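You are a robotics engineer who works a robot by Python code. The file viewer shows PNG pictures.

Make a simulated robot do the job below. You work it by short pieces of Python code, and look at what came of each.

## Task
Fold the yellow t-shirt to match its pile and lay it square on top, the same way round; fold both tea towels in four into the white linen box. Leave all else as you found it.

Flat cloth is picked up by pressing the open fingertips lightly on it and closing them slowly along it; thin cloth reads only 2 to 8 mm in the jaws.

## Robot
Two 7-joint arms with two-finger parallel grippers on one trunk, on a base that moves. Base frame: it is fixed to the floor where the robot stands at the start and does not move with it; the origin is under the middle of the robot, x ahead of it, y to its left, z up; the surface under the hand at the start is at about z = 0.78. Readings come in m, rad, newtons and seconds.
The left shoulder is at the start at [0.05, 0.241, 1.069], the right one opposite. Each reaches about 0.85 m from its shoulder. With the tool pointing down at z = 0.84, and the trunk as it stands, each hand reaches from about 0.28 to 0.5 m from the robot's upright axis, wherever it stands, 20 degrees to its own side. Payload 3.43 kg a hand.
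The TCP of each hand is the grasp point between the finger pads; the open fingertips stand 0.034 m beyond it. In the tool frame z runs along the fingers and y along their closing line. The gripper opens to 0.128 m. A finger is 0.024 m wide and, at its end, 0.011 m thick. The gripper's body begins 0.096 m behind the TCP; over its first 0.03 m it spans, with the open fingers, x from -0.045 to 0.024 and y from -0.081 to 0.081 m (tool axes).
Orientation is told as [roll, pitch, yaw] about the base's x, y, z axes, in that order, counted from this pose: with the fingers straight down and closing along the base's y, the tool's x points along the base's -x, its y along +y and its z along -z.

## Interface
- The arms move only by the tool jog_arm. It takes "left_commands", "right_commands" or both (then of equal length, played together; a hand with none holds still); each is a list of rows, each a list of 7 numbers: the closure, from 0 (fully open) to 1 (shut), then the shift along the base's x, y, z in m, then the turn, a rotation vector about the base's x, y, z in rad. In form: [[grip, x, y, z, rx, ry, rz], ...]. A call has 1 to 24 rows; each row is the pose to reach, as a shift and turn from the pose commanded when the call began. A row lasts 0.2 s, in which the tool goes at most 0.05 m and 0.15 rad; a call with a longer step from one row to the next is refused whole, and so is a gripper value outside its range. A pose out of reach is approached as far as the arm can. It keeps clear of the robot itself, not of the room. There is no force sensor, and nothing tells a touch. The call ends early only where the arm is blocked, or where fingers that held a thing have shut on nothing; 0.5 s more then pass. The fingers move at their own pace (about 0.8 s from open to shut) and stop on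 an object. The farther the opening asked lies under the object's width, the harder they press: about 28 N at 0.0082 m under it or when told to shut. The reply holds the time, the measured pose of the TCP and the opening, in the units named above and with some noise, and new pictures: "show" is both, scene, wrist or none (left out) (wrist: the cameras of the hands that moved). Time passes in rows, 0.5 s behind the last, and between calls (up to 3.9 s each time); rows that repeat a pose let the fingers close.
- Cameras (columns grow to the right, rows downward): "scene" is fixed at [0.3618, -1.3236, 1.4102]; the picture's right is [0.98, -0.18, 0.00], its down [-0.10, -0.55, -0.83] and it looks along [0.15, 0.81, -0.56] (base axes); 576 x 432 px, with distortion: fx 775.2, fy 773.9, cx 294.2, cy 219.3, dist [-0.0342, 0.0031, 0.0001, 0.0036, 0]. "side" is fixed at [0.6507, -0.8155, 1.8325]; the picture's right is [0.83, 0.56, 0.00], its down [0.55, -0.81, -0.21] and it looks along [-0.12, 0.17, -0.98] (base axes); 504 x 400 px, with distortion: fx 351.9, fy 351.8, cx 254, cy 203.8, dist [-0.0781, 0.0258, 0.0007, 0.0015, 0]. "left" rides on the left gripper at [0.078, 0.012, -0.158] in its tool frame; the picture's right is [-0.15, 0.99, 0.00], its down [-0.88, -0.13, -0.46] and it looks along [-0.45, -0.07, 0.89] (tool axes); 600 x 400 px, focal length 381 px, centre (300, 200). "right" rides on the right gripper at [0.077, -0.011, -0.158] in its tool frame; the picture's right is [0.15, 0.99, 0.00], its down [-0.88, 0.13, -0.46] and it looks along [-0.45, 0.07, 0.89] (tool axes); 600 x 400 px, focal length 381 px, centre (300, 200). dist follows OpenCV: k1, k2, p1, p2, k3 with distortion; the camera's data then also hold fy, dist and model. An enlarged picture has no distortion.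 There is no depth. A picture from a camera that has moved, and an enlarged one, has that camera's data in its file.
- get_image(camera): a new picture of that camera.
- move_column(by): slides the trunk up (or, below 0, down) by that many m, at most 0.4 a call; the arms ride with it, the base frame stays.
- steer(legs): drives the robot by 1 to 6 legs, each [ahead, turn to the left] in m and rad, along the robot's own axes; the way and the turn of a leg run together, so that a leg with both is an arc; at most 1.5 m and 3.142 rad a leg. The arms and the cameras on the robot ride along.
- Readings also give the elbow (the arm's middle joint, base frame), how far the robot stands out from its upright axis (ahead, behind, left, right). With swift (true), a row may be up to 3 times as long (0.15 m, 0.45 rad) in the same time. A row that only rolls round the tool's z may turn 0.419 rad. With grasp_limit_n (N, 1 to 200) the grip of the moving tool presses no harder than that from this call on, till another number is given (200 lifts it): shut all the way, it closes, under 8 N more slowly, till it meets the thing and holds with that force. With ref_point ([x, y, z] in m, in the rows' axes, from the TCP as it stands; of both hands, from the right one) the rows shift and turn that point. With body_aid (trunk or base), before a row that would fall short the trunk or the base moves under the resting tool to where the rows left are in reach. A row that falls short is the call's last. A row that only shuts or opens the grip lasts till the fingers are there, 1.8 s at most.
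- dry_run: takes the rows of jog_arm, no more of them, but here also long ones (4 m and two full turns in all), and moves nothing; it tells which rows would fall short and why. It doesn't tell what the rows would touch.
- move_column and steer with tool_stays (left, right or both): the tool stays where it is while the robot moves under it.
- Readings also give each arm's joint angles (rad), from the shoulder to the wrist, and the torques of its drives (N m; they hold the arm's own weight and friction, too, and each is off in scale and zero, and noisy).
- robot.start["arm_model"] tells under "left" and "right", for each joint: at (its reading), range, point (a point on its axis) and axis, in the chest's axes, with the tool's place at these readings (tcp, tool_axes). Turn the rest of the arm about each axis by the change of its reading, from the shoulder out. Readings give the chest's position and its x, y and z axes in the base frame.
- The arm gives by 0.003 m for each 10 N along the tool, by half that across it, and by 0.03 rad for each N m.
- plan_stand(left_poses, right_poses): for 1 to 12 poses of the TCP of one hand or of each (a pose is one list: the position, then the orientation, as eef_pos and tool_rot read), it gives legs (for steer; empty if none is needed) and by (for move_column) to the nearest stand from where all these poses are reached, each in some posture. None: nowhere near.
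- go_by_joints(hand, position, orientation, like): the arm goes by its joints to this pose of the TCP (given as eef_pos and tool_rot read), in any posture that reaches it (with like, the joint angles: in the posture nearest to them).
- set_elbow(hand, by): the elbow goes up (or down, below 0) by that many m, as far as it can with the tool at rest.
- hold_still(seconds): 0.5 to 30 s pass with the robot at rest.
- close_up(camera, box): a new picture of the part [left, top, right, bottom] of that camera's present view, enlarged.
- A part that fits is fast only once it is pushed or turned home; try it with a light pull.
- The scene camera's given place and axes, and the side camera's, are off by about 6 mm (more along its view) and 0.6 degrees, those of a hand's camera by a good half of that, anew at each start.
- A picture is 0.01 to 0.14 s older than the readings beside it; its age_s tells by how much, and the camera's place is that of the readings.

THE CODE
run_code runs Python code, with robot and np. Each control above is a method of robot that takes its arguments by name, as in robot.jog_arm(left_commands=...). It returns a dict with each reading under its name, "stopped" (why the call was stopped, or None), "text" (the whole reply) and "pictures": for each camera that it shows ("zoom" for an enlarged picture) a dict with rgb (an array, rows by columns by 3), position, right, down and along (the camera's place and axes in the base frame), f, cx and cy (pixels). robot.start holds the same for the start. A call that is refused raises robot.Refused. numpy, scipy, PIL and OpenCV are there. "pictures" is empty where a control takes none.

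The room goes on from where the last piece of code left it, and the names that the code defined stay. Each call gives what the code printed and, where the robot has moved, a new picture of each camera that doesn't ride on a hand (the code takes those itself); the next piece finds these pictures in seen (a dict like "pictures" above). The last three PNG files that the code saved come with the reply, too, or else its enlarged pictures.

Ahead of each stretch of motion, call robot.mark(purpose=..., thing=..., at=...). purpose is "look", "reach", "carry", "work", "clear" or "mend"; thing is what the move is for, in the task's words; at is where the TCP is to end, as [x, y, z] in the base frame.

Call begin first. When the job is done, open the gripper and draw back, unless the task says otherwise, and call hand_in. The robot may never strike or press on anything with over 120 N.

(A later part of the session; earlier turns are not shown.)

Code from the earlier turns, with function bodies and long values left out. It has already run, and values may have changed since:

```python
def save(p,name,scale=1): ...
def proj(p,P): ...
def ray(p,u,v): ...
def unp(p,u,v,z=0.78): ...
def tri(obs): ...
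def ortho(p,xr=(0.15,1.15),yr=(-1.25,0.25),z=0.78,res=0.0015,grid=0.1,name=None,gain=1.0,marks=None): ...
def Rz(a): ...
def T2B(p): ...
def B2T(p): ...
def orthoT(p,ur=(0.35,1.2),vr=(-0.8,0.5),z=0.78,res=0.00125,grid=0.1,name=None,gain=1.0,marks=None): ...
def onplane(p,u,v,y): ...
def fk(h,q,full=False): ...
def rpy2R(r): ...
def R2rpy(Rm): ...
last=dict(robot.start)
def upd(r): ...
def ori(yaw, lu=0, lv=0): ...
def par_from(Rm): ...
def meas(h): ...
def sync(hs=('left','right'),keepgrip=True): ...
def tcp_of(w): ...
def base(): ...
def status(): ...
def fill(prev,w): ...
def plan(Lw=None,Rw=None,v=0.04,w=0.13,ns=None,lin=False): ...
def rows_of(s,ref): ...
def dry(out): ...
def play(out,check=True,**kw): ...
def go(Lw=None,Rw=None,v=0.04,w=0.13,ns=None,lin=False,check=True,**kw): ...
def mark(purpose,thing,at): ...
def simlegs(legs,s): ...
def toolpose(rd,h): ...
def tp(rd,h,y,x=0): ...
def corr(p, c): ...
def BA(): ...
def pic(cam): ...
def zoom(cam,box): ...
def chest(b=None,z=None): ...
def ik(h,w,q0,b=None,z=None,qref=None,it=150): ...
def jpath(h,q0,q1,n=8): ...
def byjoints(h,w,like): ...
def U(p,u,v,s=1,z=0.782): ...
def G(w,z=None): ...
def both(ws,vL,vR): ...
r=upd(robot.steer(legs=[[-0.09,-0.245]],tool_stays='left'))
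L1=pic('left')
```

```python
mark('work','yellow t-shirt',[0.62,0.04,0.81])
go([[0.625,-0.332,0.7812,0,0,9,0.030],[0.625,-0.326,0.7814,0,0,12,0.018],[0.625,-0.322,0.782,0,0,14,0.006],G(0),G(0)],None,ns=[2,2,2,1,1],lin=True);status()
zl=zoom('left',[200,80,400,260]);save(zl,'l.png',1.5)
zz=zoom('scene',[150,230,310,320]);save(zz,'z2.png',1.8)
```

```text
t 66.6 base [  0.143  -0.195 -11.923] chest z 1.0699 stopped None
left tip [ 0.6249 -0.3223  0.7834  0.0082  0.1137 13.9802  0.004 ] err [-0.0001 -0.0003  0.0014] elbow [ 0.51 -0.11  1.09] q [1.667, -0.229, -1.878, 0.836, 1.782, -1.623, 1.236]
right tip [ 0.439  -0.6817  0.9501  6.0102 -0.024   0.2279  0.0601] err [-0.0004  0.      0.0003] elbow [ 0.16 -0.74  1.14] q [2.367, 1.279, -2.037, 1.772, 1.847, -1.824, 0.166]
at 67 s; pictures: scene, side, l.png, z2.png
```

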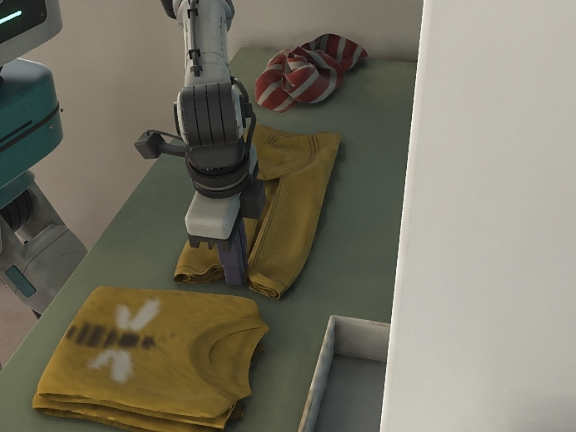

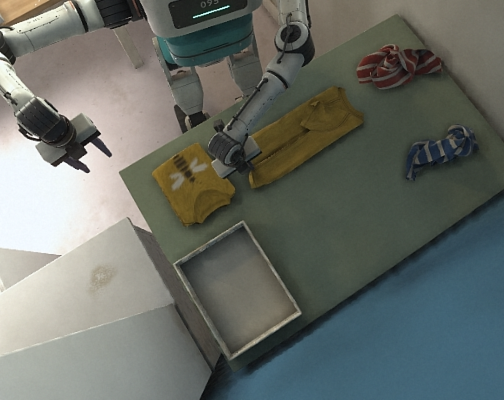

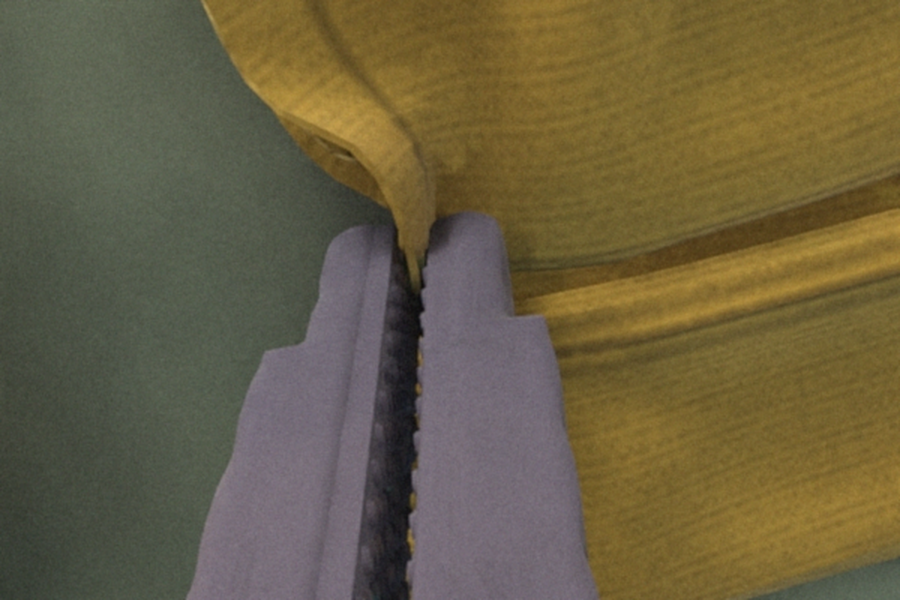

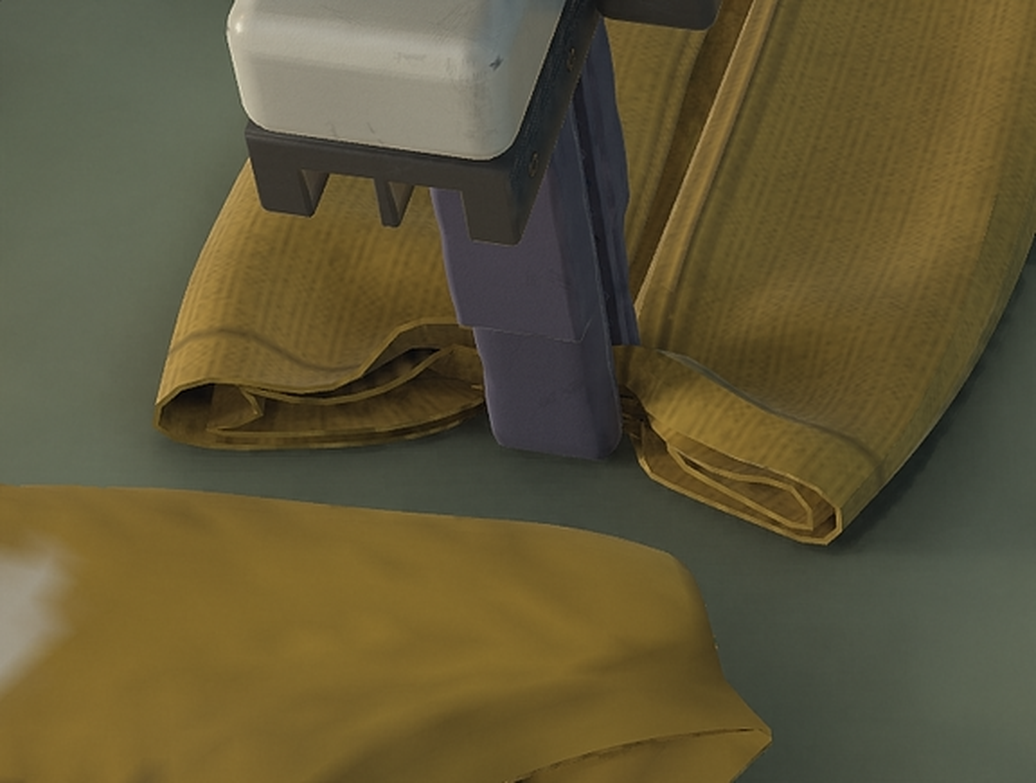

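```python
def arc(aa):
    W=[]
    for a in np.radians(aa):
        f=a/np.pi
        W.append([0.625-0.011*f,-0.1435-0.177*np.cos(a),0.785+0.02*f+0.155*np.sin(a),0,0,14-49*f])
    return W
print(dry(plan(arc([15,40,65,90,115,140,160,175]),None,v=0.03)))
go(arc([15,40,65,90]),None,v=0.03);status()
zz=zoom('scene',[130,70,390,320]);save(zz,'z2.png',1.8)
z=zoom('side',[200,70,400,250]);save(z,'z1.png',2)
```

```text
every row is in reach
t 69.3 base [  0.143  -0.195 -11.923] chest z 1.0692 stopped None
left tip [  0.619   -0.1438   0.9496  -0.1205  -0.0225 -10.7143   0.0036] err [-0.0005 -0.0003 -0.0004] elbow [0.5  0.17 1.16] q [1.969, 0.733, -1.637, 1.716, 1.96, -1.552, 1.208]
right tip [ 0.4393 -0.682   0.9499  6.0102 -0.024   0.2279  0.0601] err [-0.0001 -0.0003  0.0001] elbow [ 0.16 -0.74  1.14] q [2.368, 1.279, -2.037, 1.77, 1.848, -1.826, 0.164]
at 70 s; pictures: scene, side, z2.png, z1.png
```

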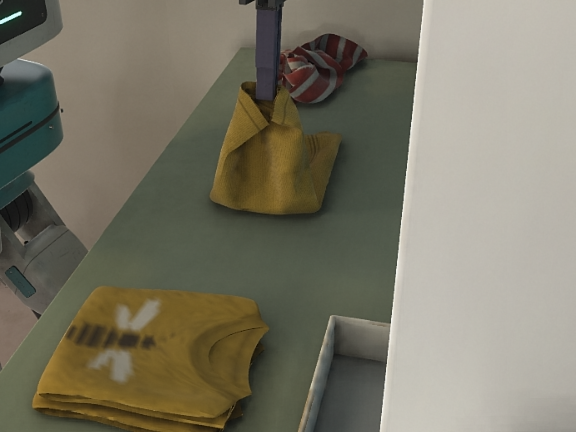

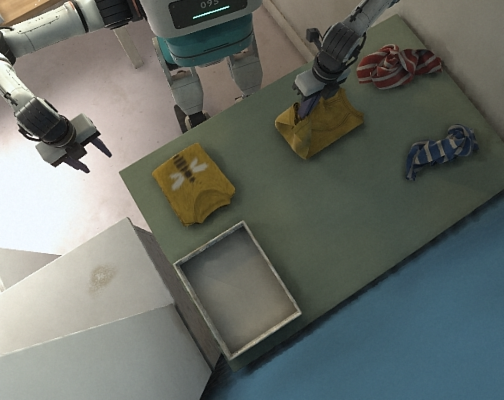

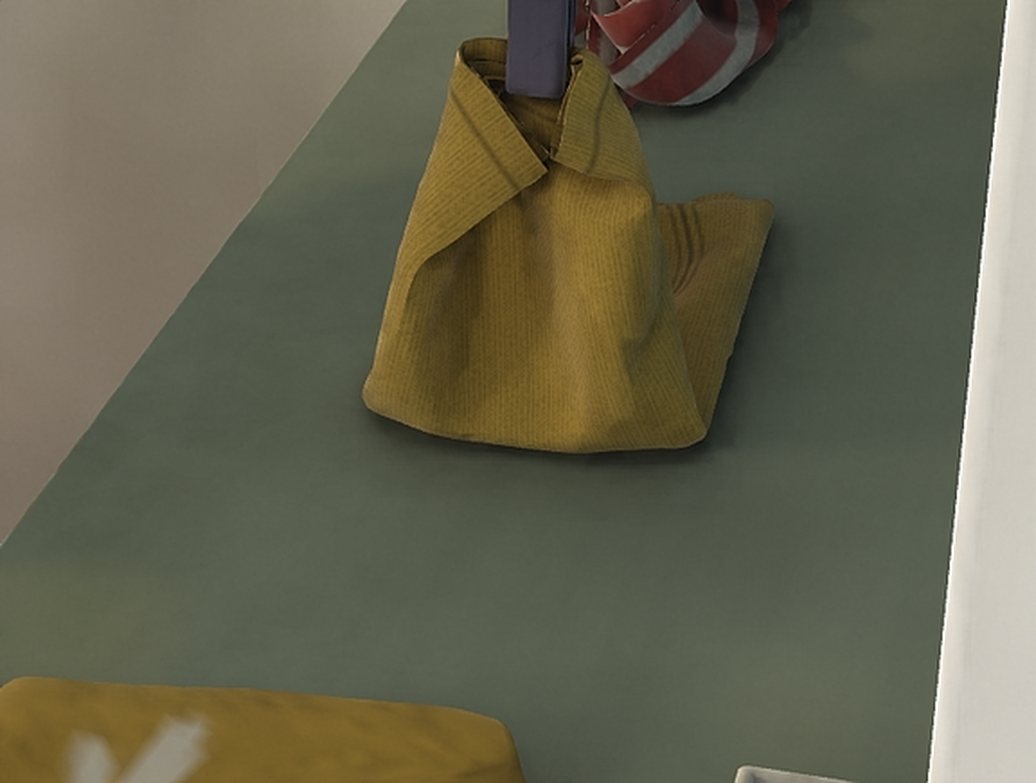

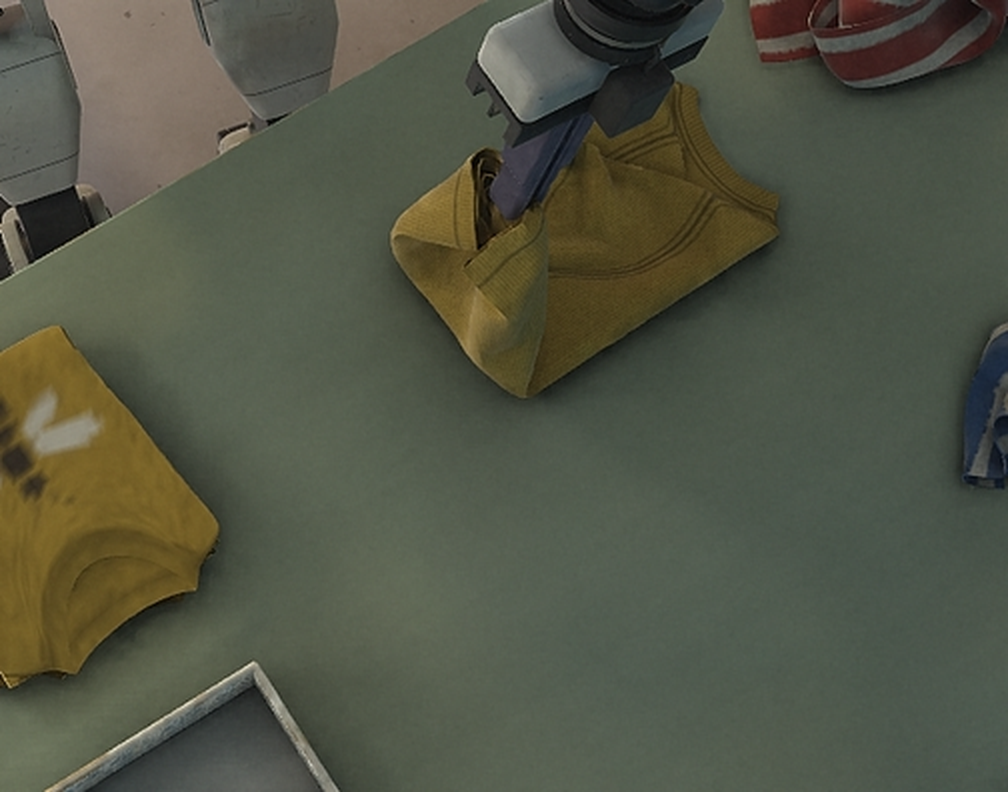

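```python
go(arc([115,140,160,175]),None,v=0.03);status()
zz=zoom('scene',[180,60,390,240]);save(zz,'z2.png',1.8)
z=zoom('side',[255,65,385,180]);save(z,'z1.png',2)
L1=pic('left');save(L1,'l.png',1.5)
```

```text
t 72.0 base [  0.143  -0.195 -11.923] chest z 1.0696 stopped None
left tip [  0.6143   0.033    0.8175   0.1888   0.2319 -33.5174   0.0036] err [-0.      0.0002 -0.0005] elbow [0.35 0.32 1.07] q [1.604, 1.468, -1.693, 1.815, 2.079, -1.199, 0.433]
right tip [ 0.4393 -0.6818  0.9499  6.0102 -0.024   0.2279  0.0601] err [-0.0002 -0.0001  0.0001] elbow [ 0.16 -0.74  1.14] q [2.368, 1.279, -2.037, 1.772, 1.848, -1.824, 0.166]
at 72 s; pictures: scene, side, z2.png, z1.png, l.png
```

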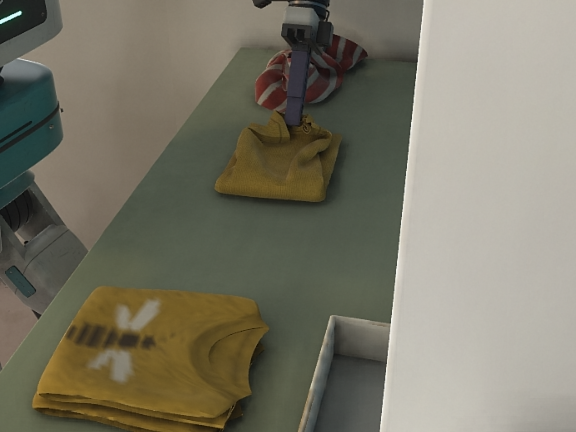

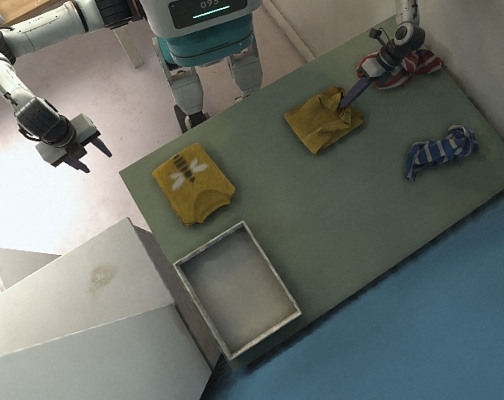

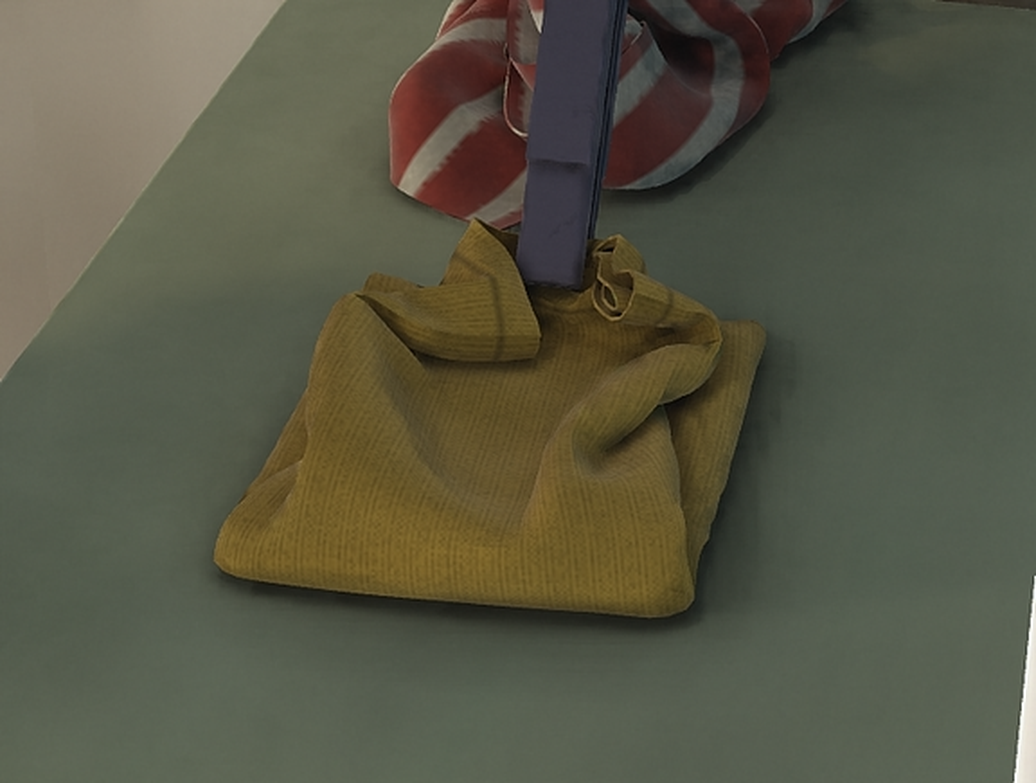

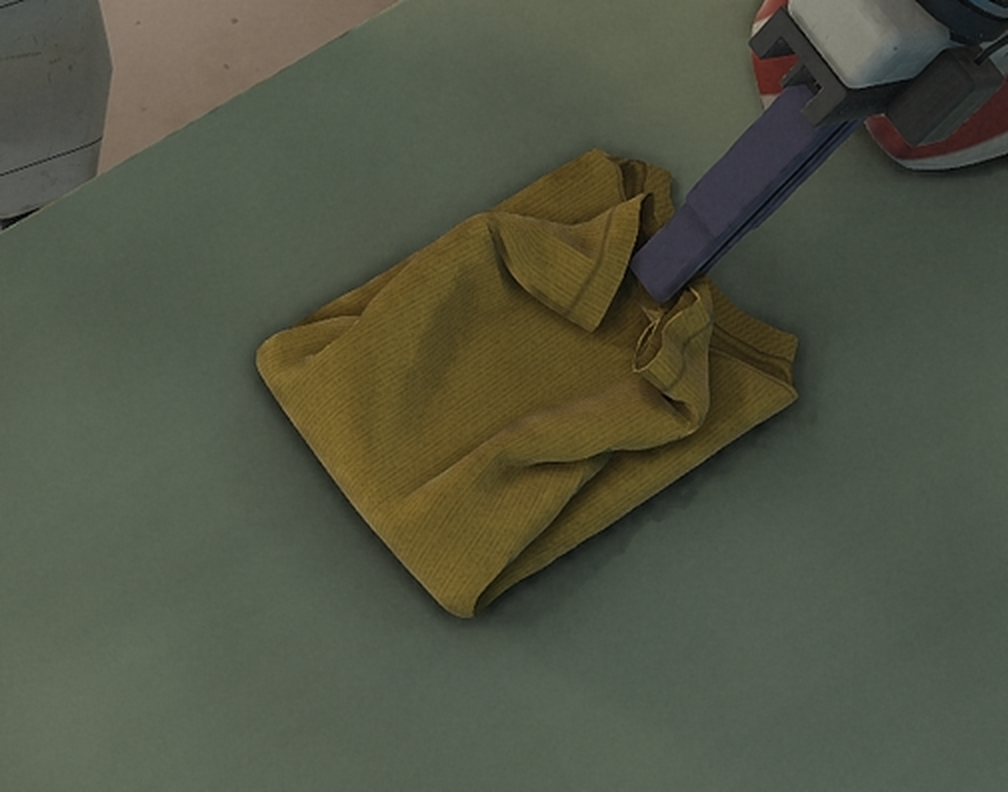

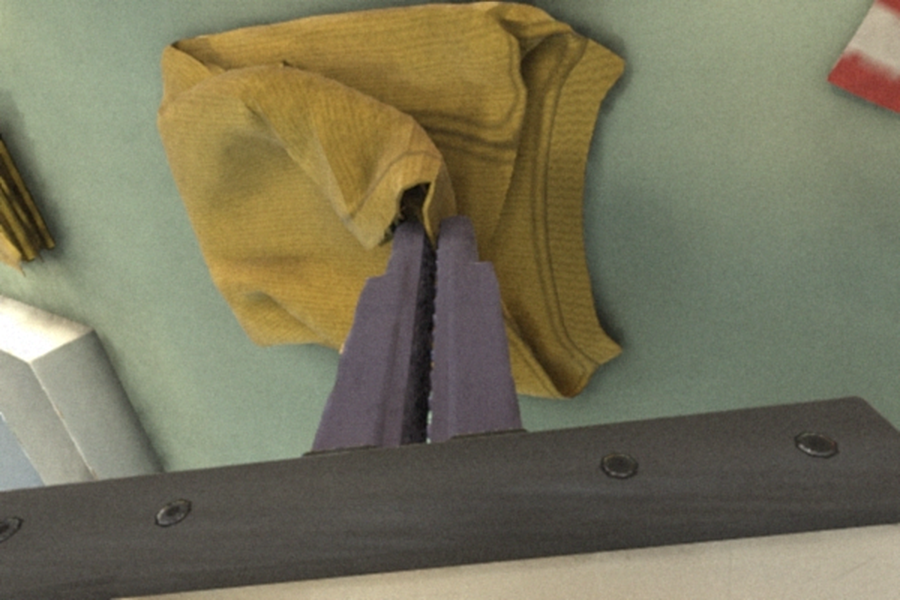

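```python
mark('clear','yellow t-shirt',[0.614,0.07,0.88])
go([[0.614,0.038,0.810,0,0,-28,0.0],[0.614,0.056,0.810,0,0,-20,0.025],[0.614,0.082,0.811,0,0,-12,0.03],[0.614,0.085,0.845,-10,0,-8,0.03],[0.62,0.05,0.885,-45,0,0,0.04]],None,ns=[1,3,2,1,0],v=0.03);status()
zz=zoom('scene',[200,90,360,215]);save(zz,'z2.png',1.8)
z=zoom('side',[270,75,375,165]);save(z,'z1.png',2)
L1=pic('left');save(L1,'l.png',1.8)
```

```text
t 75.2 base [  0.143  -0.195 -11.923] chest z 1.0699 stopped None
left tip [  0.6202   0.0502   0.8854 -45.2124   0.0413   0.2024   0.04  ] err [0.0002 0.0002 0.0004] elbow [0.43 0.27 1.11] q [1.866, 1.155, -1.656, 1.871, 1.735, -1.714, 0.14]
right tip [ 0.4393 -0.6817  0.95    6.0102 -0.024   0.2279  0.0601] err [-0.0001  0.0001  0.0002] elbow [ 0.16 -0.74  1.14] q [2.367, 1.279, -2.037, 1.772, 1.847, -1.824, 0.166]
at 75 s; pictures: scene, side, z2.png, z1.png, l.png
```

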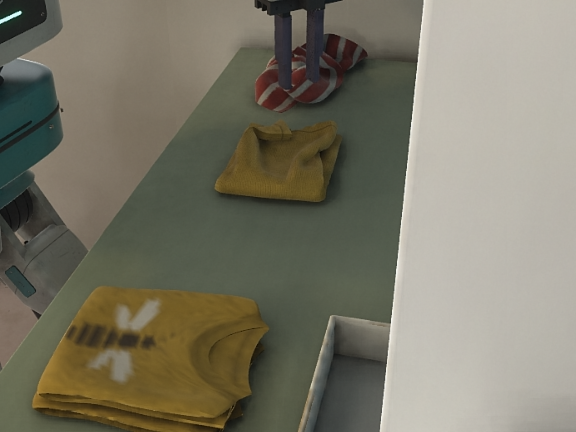

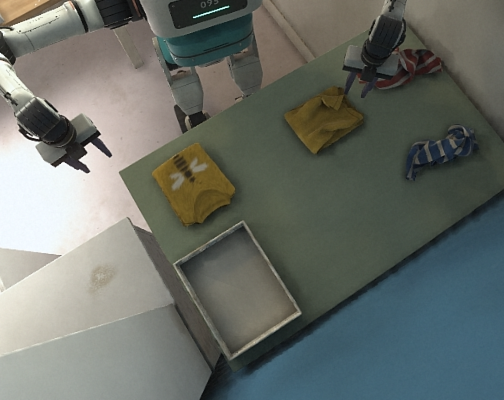

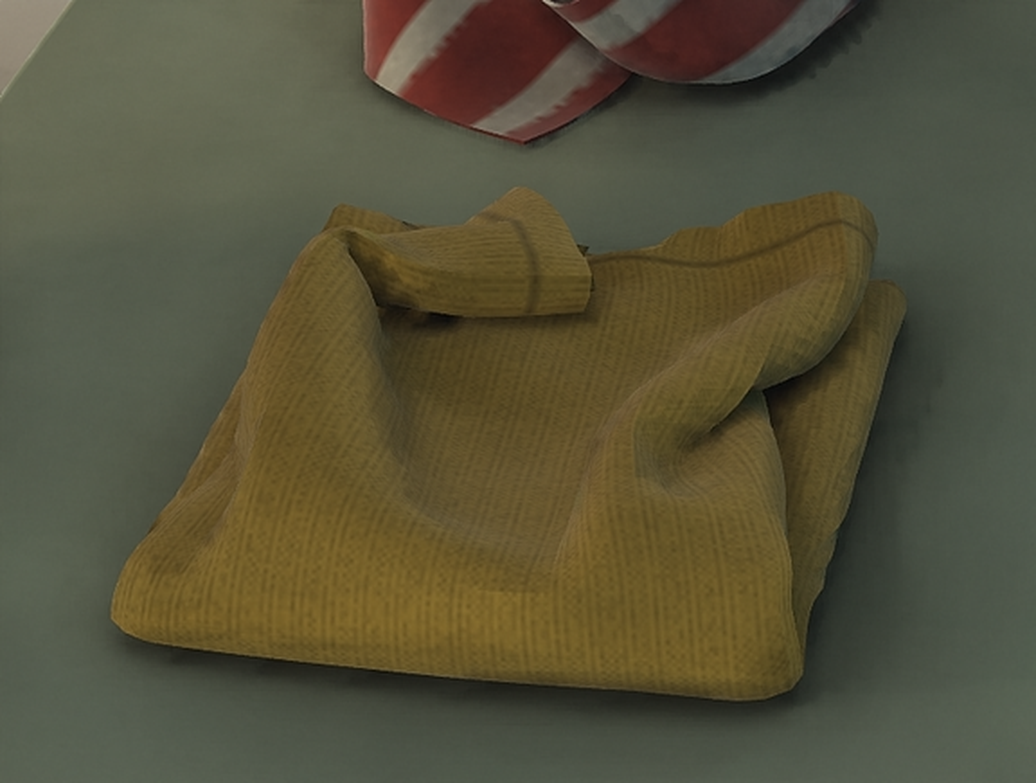

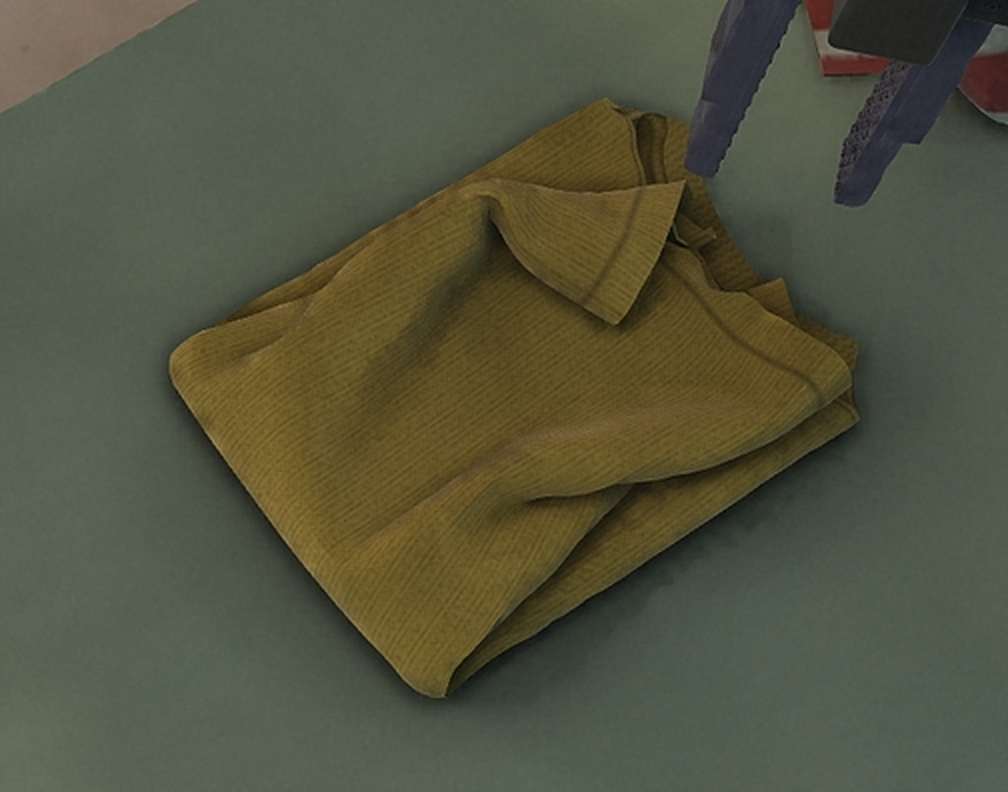

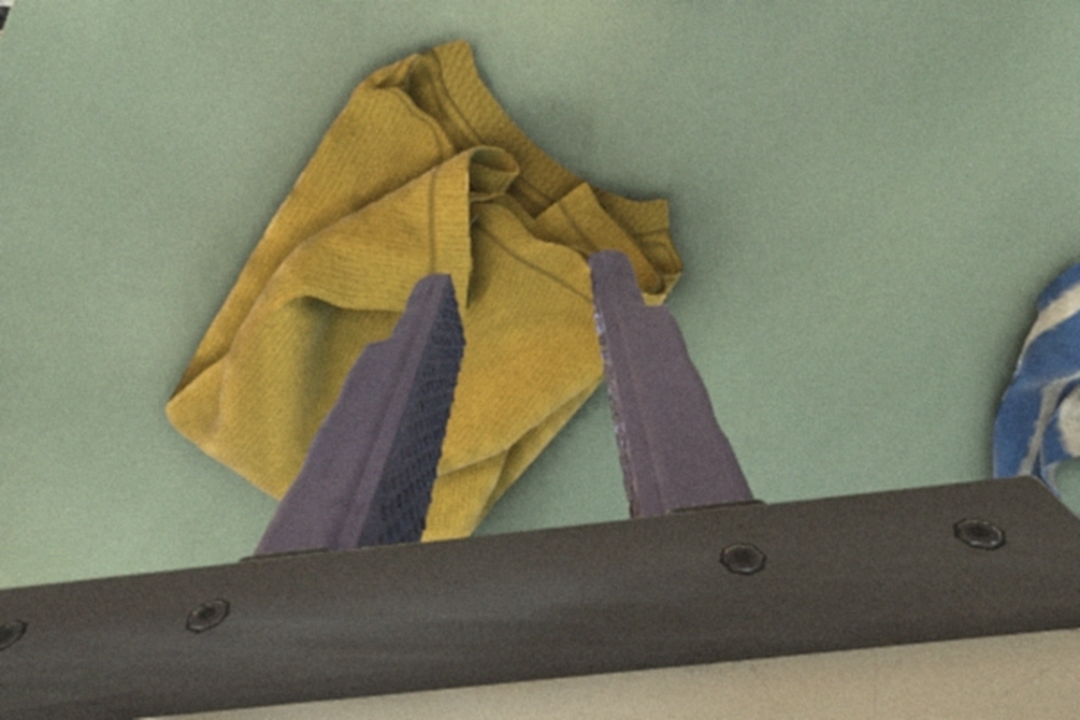

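```python
def TR(*obs):
    X,e=tri([(p,u/s-0.25,v/s-0.25) for p,u,v,s in obs]);return B2T(X).round(4),np.round(np.abs(e).max(),1)
print('tip',TR((z,617,324,2),(zz,590,310,1.8),(L1,470,305,1.8)))
print('top',TR((z,685,182,2),(zz,520,187,1.8),(L1,470,150,1.8)))
print('root',TR((z,490,190,2),(zz,340,230,1.8)))
print('far corner',TR((z,850,385,2),(zz,874,235,1.8)))
print('far ridge',TR((z,628,484,2),(zz,760,390,1.8)))
print('fold near',TR((z,170,365,2),(zz,112,612,1.8)),'fold far',TR((z,445,695,2),(zz,800,680,1.8)))
orthoT(z,ur=(0.48,0.76),vr=(-0.18,0.13),z=0.80,res=0.00035,grid=0.05,name='o.png',gain=1.4);
```

```text
tip (array([0.6196, 0.006 , 0.8058]), np.float64(2.3))
top (array([0.5859, 0.06  , 0.8085]), np.float64(4.2))
root (array([ 0.5596, -0.017 ,  0.8334]), np.float64(1.5))
far corner (array([0.6831, 0.0634, 0.8058]), np.float64(0.1))
far ridge (array([ 0.6715, -0.0283,  0.8079]), np.float64(1.7))
fold near (array([ 0.5375, -0.1373,  0.7899]), np.float64(2.6)) fold far (array([ 0.6994, -0.1218,  0.7857]), np.float64(0.5))
at 75 s; pictures: o.png
```

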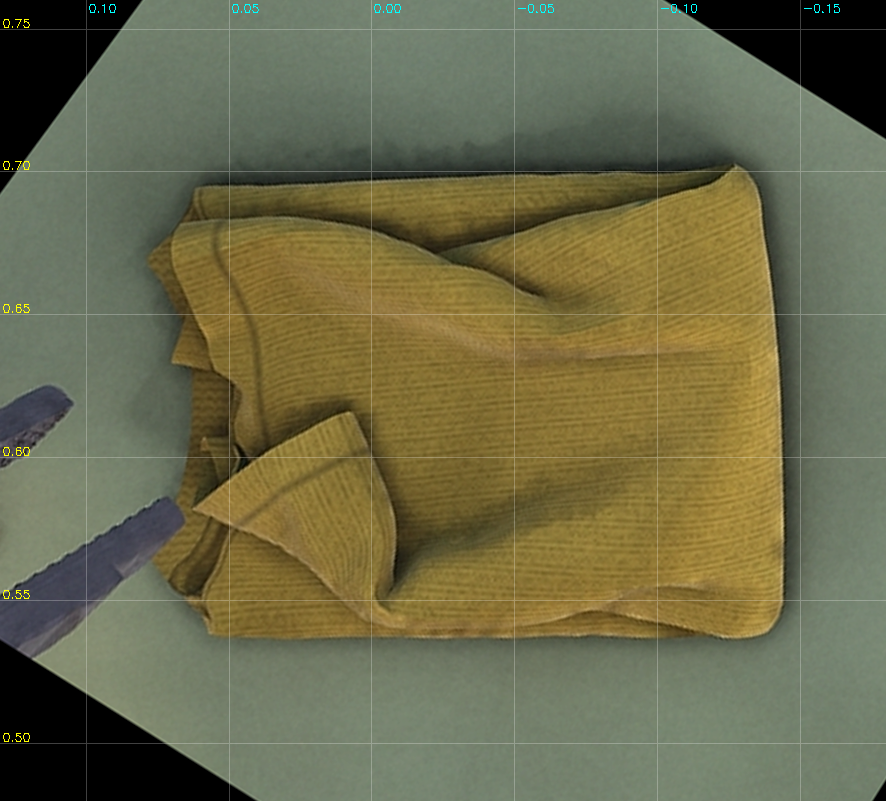

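```python
mark('mend','yellow t-shirt',[0.54,0.068,0.81])
go([[0.635,-0.004,0.835,-36,0,0,0.004],[0.635,-0.004,0.802],[0.60,0.022,0.803],[0.565,0.048,0.807],[0.535,0.072,0.809],[0.53,0.078,0.84],[0.56,0.08,0.89,-45,0,0,0.04]],None,v=[0.03,0.016,0.012,0.012,0.012,0.03,0.035]);status()
zz=zoom('scene',[200,90,360,215]);save(zz,'z2.png',1.8)
z=zoom('side',[270,75,375,165]);save(z,'z1.png',2)
L1=pic('left');save(L1,'l.png',1.8)
```

```text
t 80.1 base [  0.143  -0.195 -11.923] chest z 1.0698 stopped None
left tip [  0.5601   0.0799   0.8897 -45.2125  -0.1226  -0.2831   0.04  ] err [ 0.0001 -0.0001 -0.0003] elbow [0.38 0.31 1.1 ] q [1.909, 1.358, -1.632, 2.089, 1.773, -1.766, 0.168]
right tip [ 0.4393 -0.6817  0.9498  6.0102 -0.024   0.2279  0.0601] err [-0.0001  0.0001  0.    ] elbow [ 0.16 -0.74  1.14] q [2.367, 1.279, -2.037, 1.772, 1.847, -1.824, 0.166]
at 80 s; pictures: scene, side, z2.png, z1.png, l.png
```

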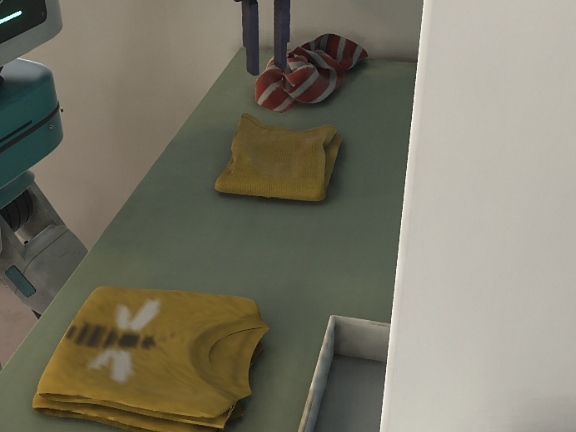

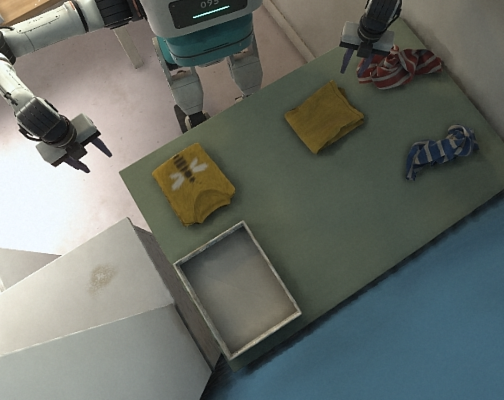

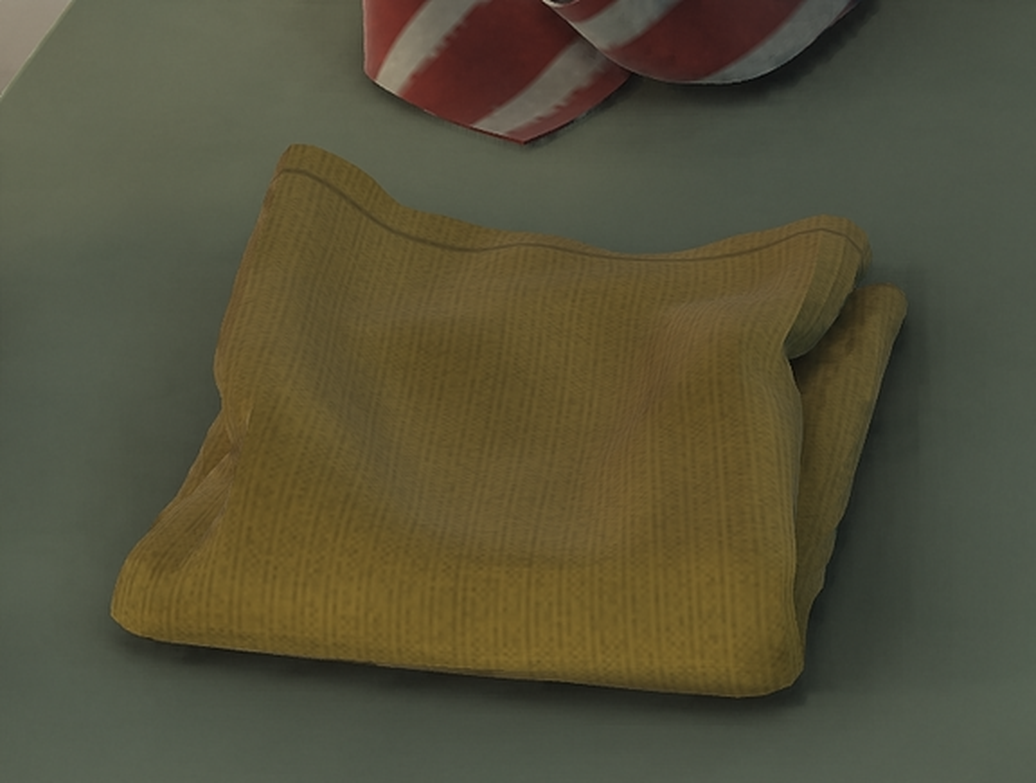

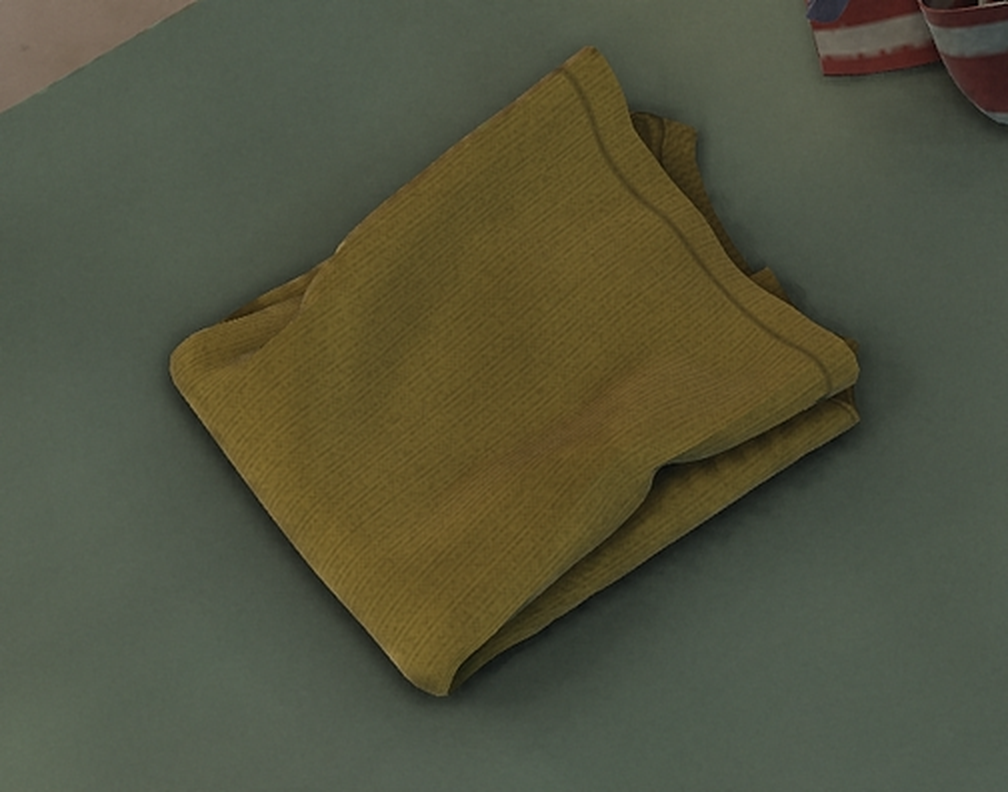

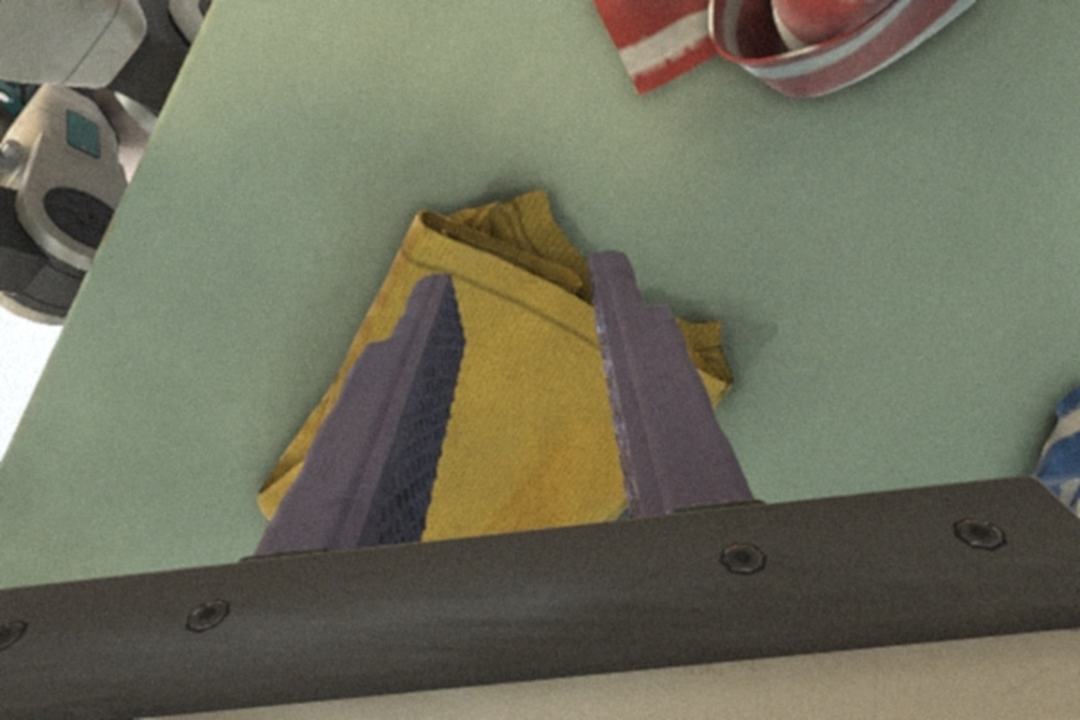

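```python
def pair(cu,cv,z,phi,s,f,oL,oR=None,g=None,dz=0):
    oR=oL if oR is None else oR
    e=np.array([np.cos(np.radians(phi)),np.sin(np.radians(phi))]);d=np.array([e[1],-e[0]]);c=np.array([cu,cv])
    return [*(c+s*e),z+dz,phi-180,*(f*d-oL*e),g],[*(c-s*e),z-dz,phi,*(f*d+oR*e),g]
def pairs(ws):
    P=[pair(*w) for w in ws];return [p[0] for p in P],[p[1] for p in P]
print(U(z,235,462,2,0.79),U(z,390,662,2,0.79),U(z,190,400,2,0.79))
for oL,oR in [(5,10),(8,12),(10,16)]:
    Lw,Rw=pairs([(0.619,-0.118,0.85,3,0.06,-11,oL,oR,0.055),(0.619,-0.118,0.787,3,0.06,-11,oL,oR),(0.619,-0.10,0.79,3,0.06,-18,oL,oR),(0.62,-0.05,0.92,3,0.06,-8,oL,oR),(0.63,-0.07,1.03,10,0.06,0,oL,oR),(0.70,-0.3,1.06,50,0.06,15,oL,oR),(0.745,-0.49,1.04,91,0.06,25,oL,oR),(0.62,-0.495,0.95,91,0.06,25,oL,oR),(0.506,-0.503,0.832,91,0.06,20,oL,oR)])
    Lw=[[0.68,-0.02,0.9,-140,0,0]]+Lw;Rw=[[0.5,-0.35,0.92,3,5,5]]+Rw
    out=plan(Lw,Rw);print(oL,oR,len(out['left']),dry(out))
for h in out:
    q=last[h+'_joint angles']
    for i,w in enumerate(out[h]):
        q,e,P=ik(h,w,q)
        if i%5==0 or i==len(out[h])-1:print(h,w[:6].round(2),q.round(2),round(e,4),P[3].round(2))
```

```text
[ 0.5839 -0.138   0.79  ] [ 0.679  -0.1331  0.79  ] [ 0.5544 -0.1386  0.79  ]
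5 10 56 left hand would fall short: row 19, 20, 21 (row 19: the arm would meet the robot's body; short by 0.029 m and 0.122 rad; another posture of the arm reaches the last pose; with body_aid the robot looks for a place from which the rows are in reach)
right hand would fall short: row 13, 14, 15 (row 13: the arm would meet the robot's body; short by 0.051 m and 0.07 rad; another posture of the arm reaches the last pose; with body_aid the robot looks for a place from which the rows are in reach)
8 12 56 left hand would fall short: row 19, 20, 21 (row 19: the arm would meet the robot's body; short by 0.016 m and 0.07 rad; another posture of the arm reaches the last pose; with body_aid the robot looks for a place from which the rows are in reach)
right hand would fall short: row 13, 14 (row 13: the arm would meet the robot's body; short by 0.043 m and 0.052 rad; another posture of the arm reaches the last pose; with body_aid the robot looks for a place from which the rows are in reach)
10 16 57 left hand would fall short: row 19, 20, 21 (row 19: the arm would meet the robot's body; short by 0.007 m and 0.035 rad; another posture of the arm reaches the last pose; with body_aid the robot looks for a place from which the rows are in reach)
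right hand would fall short: row 13, 14 (row 13: the arm would meet the robot's body; short by 0.061 m and 0.07 rad; another posture of the arm reaches the last pose; with body_aid the robot looks for a place from which the rows are in reach)
left [  0.56   0.08   0.89 -45.     0.     0.  ] [ 1.91  1.36 -1.63  2.09  1.77 -1.77  0.17] 0.0 [0.38 0.31 1.1 ]
left [  0.62   0.06   0.9  -82.06   0.     0.  ] [ 1.87  1.16 -1.63  1.84  1.75 -1.75 -0.53] 0.0 [0.43 0.27 1.11]
left [   0.67    0.02    0.9  -115.56    0.      0.  ] [ 1.83  0.97 -1.61  1.65  1.73 -1.73 -1.13] 0.0 [0.47 0.23 1.12]
left [   0.68   -0.03    0.9  -146.36   -0.59    0.58] [ 1.8   0.82 -1.6   1.55  1.73 -1.73 -1.6 ] 0.0 [0.5  0.2  1.12]
left [   0.68   -0.11    0.86 -175.67   -9.98    9.88] [ 1.72  0.42 -1.65  1.18  1.75 -1.85 -2.09] 0.0 [0.54 0.08 1.11]
left [   0.68   -0.08    0.81 -177.    -10.88   16.41] [ 1.64  0.41 -1.73  1.18  1.67 -1.82 -2.13] 0.0 [0.54 0.08 1.09]
left [   0.69   -0.05    1.01 -173.16  -10.09    1.13] [ 2.02  0.55 -1.71  1.08  1.98 -1.98 -2.23] 0.0002 [0.51 0.12 1.19]
left [   0.72   -0.14    1.05 -152.39   -4.36  -11.98] [ 2.08  0.4  -1.72  0.87  2.11 -1.83 -1.9 ] 0.0 [0.51 0.08 1.21]
left [   0.74   -0.28    1.06 -123.76    7.85  -16.87] [ 2.09  0.14 -1.75  0.78  2.09 -1.55 -1.28] 0.0 [0.51 0.   1.22]
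left [  0.74  -0.42   1.04 -90.61  24.34  -9.99] [ 2.03 -0.37 -1.78  0.27  1.84 -1.47 -0.68] 0.0343 [ 0.46 -0.15  1.19]
left [  0.65  -0.43   0.97 -89.    25.17  -9.56] [ 2.03 -0.17 -1.71  1.13  1.64 -1.38 -0.04] 0.0001 [ 0.49 -0.09  1.2 ]
left [  0.53  -0.44   0.86 -89.    21.65  -9.62] [ 1.95 -0.23 -1.79  1.51  1.54 -1.27  0.41] 0.0 [ 0.49 -0.11  1.18]
left [  0.5   -0.44   0.83 -89.    20.17  -9.65] [ 1.92 -0.26 -1.82  1.54  1.52 -1.25  0.48] 0.0 [ 0.49 -0.12  1.16]
right [ 0.44 -0.68  0.95  6.01 -0.02  0.23] [ 2.37  1.28 -2.04  1.77  1.85 -1.82  0.16] 0.0 [ 0.16 -0.74  1.14]
right [ 0.45 -0.58  0.95  4.39  0.73  1.01] [ 2.34  1.13 -2.01  1.95  1.96 -1.69  0.49] 0.0 [ 0.19 -0.73  1.17]
right [ 0.48 -0.46  0.93  3.3   2.74  2.96] [ 2.28  0.85 -1.95  2.03  2.04 -1.46  0.82] 0.0 [ 0.26 -0.69  1.21]
right [ 0.51 -0.32  0.92  3.    6.03  5.77] [ 2.2   0.46 -1.89  1.96  2.03 -1.23  1.11] 0.0 [ 0.34 -0.61  1.23]
right [ 0.56 -0.13  0.87  3.   14.9  11.51] [ 2.1  -0.06 -1.9   1.68  1.84 -0.96  1.42] 0.0 [ 0.41 -0.46  1.22]
right [ 0.56 -0.09  0.81  3.   15.1  17.67] [ 1.98 -0.16 -1.99  1.64  1.7  -0.77  1.52] 0.0 [ 0.43 -0.43  1.18]
right [ 0.57 -0.07  1.01  6.84 15.68  3.87] [ 2.26 -0.35 -1.66  1.12  2.06 -1.42  1.13] 0.0 [ 0.38 -0.36  1.25]
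right [ 0.61 -0.2   1.05 27.61 18.34  2.65] [ 2.25 -0.01 -1.64  1.29  1.98 -1.5   0.62] 0.0 [ 0.38 -0.47  1.26]
right [ 0.67 -0.38  1.06 56.24 22.33  3.38] [ 2.15  0.4  -1.66  1.36  1.84 -1.49 -0.21] 0.0 [ 0.36 -0.59  1.23]
right [ 0.74 -0.54  1.04 89.39 24.62 15.67] [ 1.95  0.57 -1.56  0.91  1.89 -1.46 -1.37] 0.0 [ 0.35 -0.64  1.17]
right [ 0.65 -0.55  0.97 91.   24.72 16.43] [ 1.89  0.98 -1.59  1.55  1.85 -1.31 -1.21] 0.0 [ 0.26 -0.72  1.13]
right [ 0.53 -0.56  0.86 91.   21.2  16.37] [ 1.76  1.37 -1.68  2.03  1.74 -1.16 -1.15] 0.0 [ 0.15 -0.75  1.08]
right [ 0.51 -0.56  0.83 91.   19.72 16.35] [ 1.72  1.42 -1.72  2.08  1.71 -1.13 -1.17] 0.0 [ 0.14 -0.75  1.08]
at 80 s; pictures: scene, side
```

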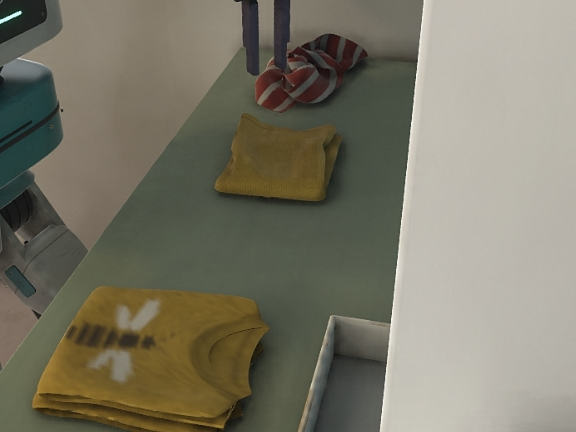

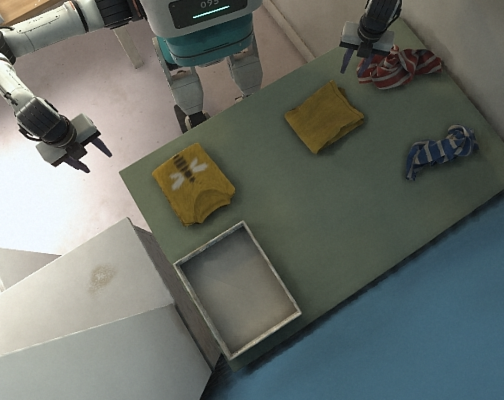

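```python
def carryplan(oL,oR,f1=42):
    return [(0.619,-0.115,0.86,3,0.06,-16,oL,oR),(0.62,-0.125,0.96,5,0.06,-14,oL,oR),(0.635,-0.18,1.04,18,0.06,-5,oL,oR),(0.70,-0.34,1.07,58,0.06,22,oL+4,oR-4),(0.745,-0.485,1.05,91,0.06,f1,oL+6,oR-6),
    (0.735,-0.488,0.99,91,0.06,f1,oL+6,oR-6),(0.62,-0.495,0.94,91,0.06,35,oL+6,oR-6),(0.506,-0.503,0.832,91,0.06,25,oL+6,oR-6)]
for oL,oR in [(5,10),(8,12)]:
    Lw,Rw=pairs([(0.619,-0.118,0.85,3,0.06,-11,oL,oR,0.055),(0.619,-0.118,0.787,3,0.06,-11,oL,oR),(0.619,-0.10,0.79,3,0.06,-18,oL,oR)]+carryplan(oL,oR))
    Lw=[[0.68,-0.02,0.9,-140,0,0]]+Lw;Rw=[[0.5,-0.35,0.92,3,5,5]]+Rw
    out=plan(Lw,Rw);print(oL,oR,len(out['left']),dry(out))
```

```text
5 10 57 every row is in reach
8 12 57 every row is in reach
at 80 s; pictures: scene, side
```

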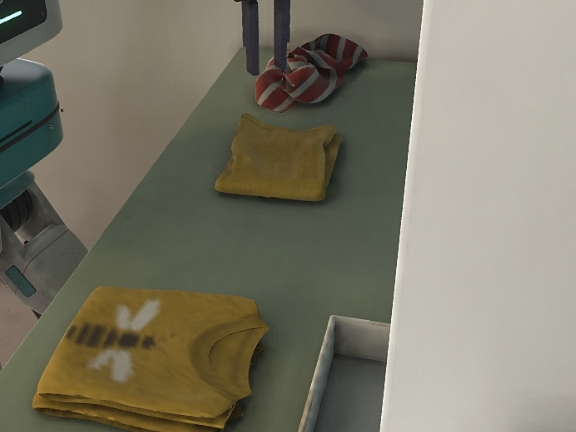

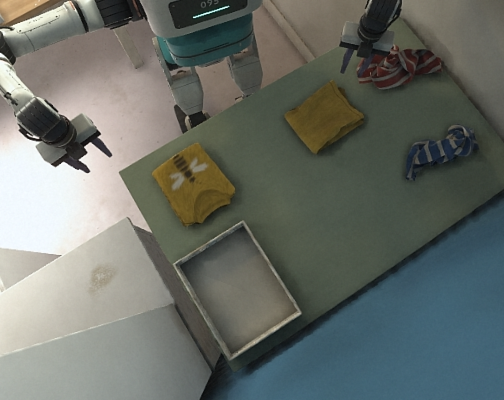

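```python
oL,oR=5,10
mark('reach','yellow t-shirt',[0.619,-0.121,0.787])
Lw,Rw=pairs([(0.619,-0.121,0.85,3,0.06,-11,oL,oR,0.046),(0.619,-0.121,0.805,3,0.06,-11,oL,oR),(0.619,-0.121,0.7855,3,0.06,-11,oL,oR)])
Lw=[[0.68,-0.04,0.895,-150,-2,5]]+Lw;Rw=[[0.53,-0.22,0.90,3,7,8]]+Rw
go(Lw,Rw,v=[0.045,0.035,0.02,0.006]);status()
L1=pic('left');R1=pic('right');save(L1,'l.png',1.5);save(R1,'r.png',1.5)
zz=zoom('scene',[180,100,380,230]);save(zz,'z2.png',1.8)
```

```text
t 86.3 base [  0.143  -0.195 -11.923] chest z 1.0699 stopped None
left tip [   0.6787   -0.1178    0.7874 -177.1877   -5.3845   10.8952    0.0439] err [-0.0002  0.0001  0.0019] elbow [0.54 0.08 1.08] q [1.599, 0.433, -1.679, 1.293, 1.611, -1.696, -2.028]
right tip [ 0.5592 -0.124   0.7886  2.9573  9.5175 11.2804  0.0472] err [0.0001 0.0002 0.0031] elbow [ 0.43 -0.44  1.17] q [1.936, -0.14, -1.998, 1.56, 1.84, -0.901, 1.344]
at 86 s; pictures: scene, side, l.png, r.png, z2.png
```

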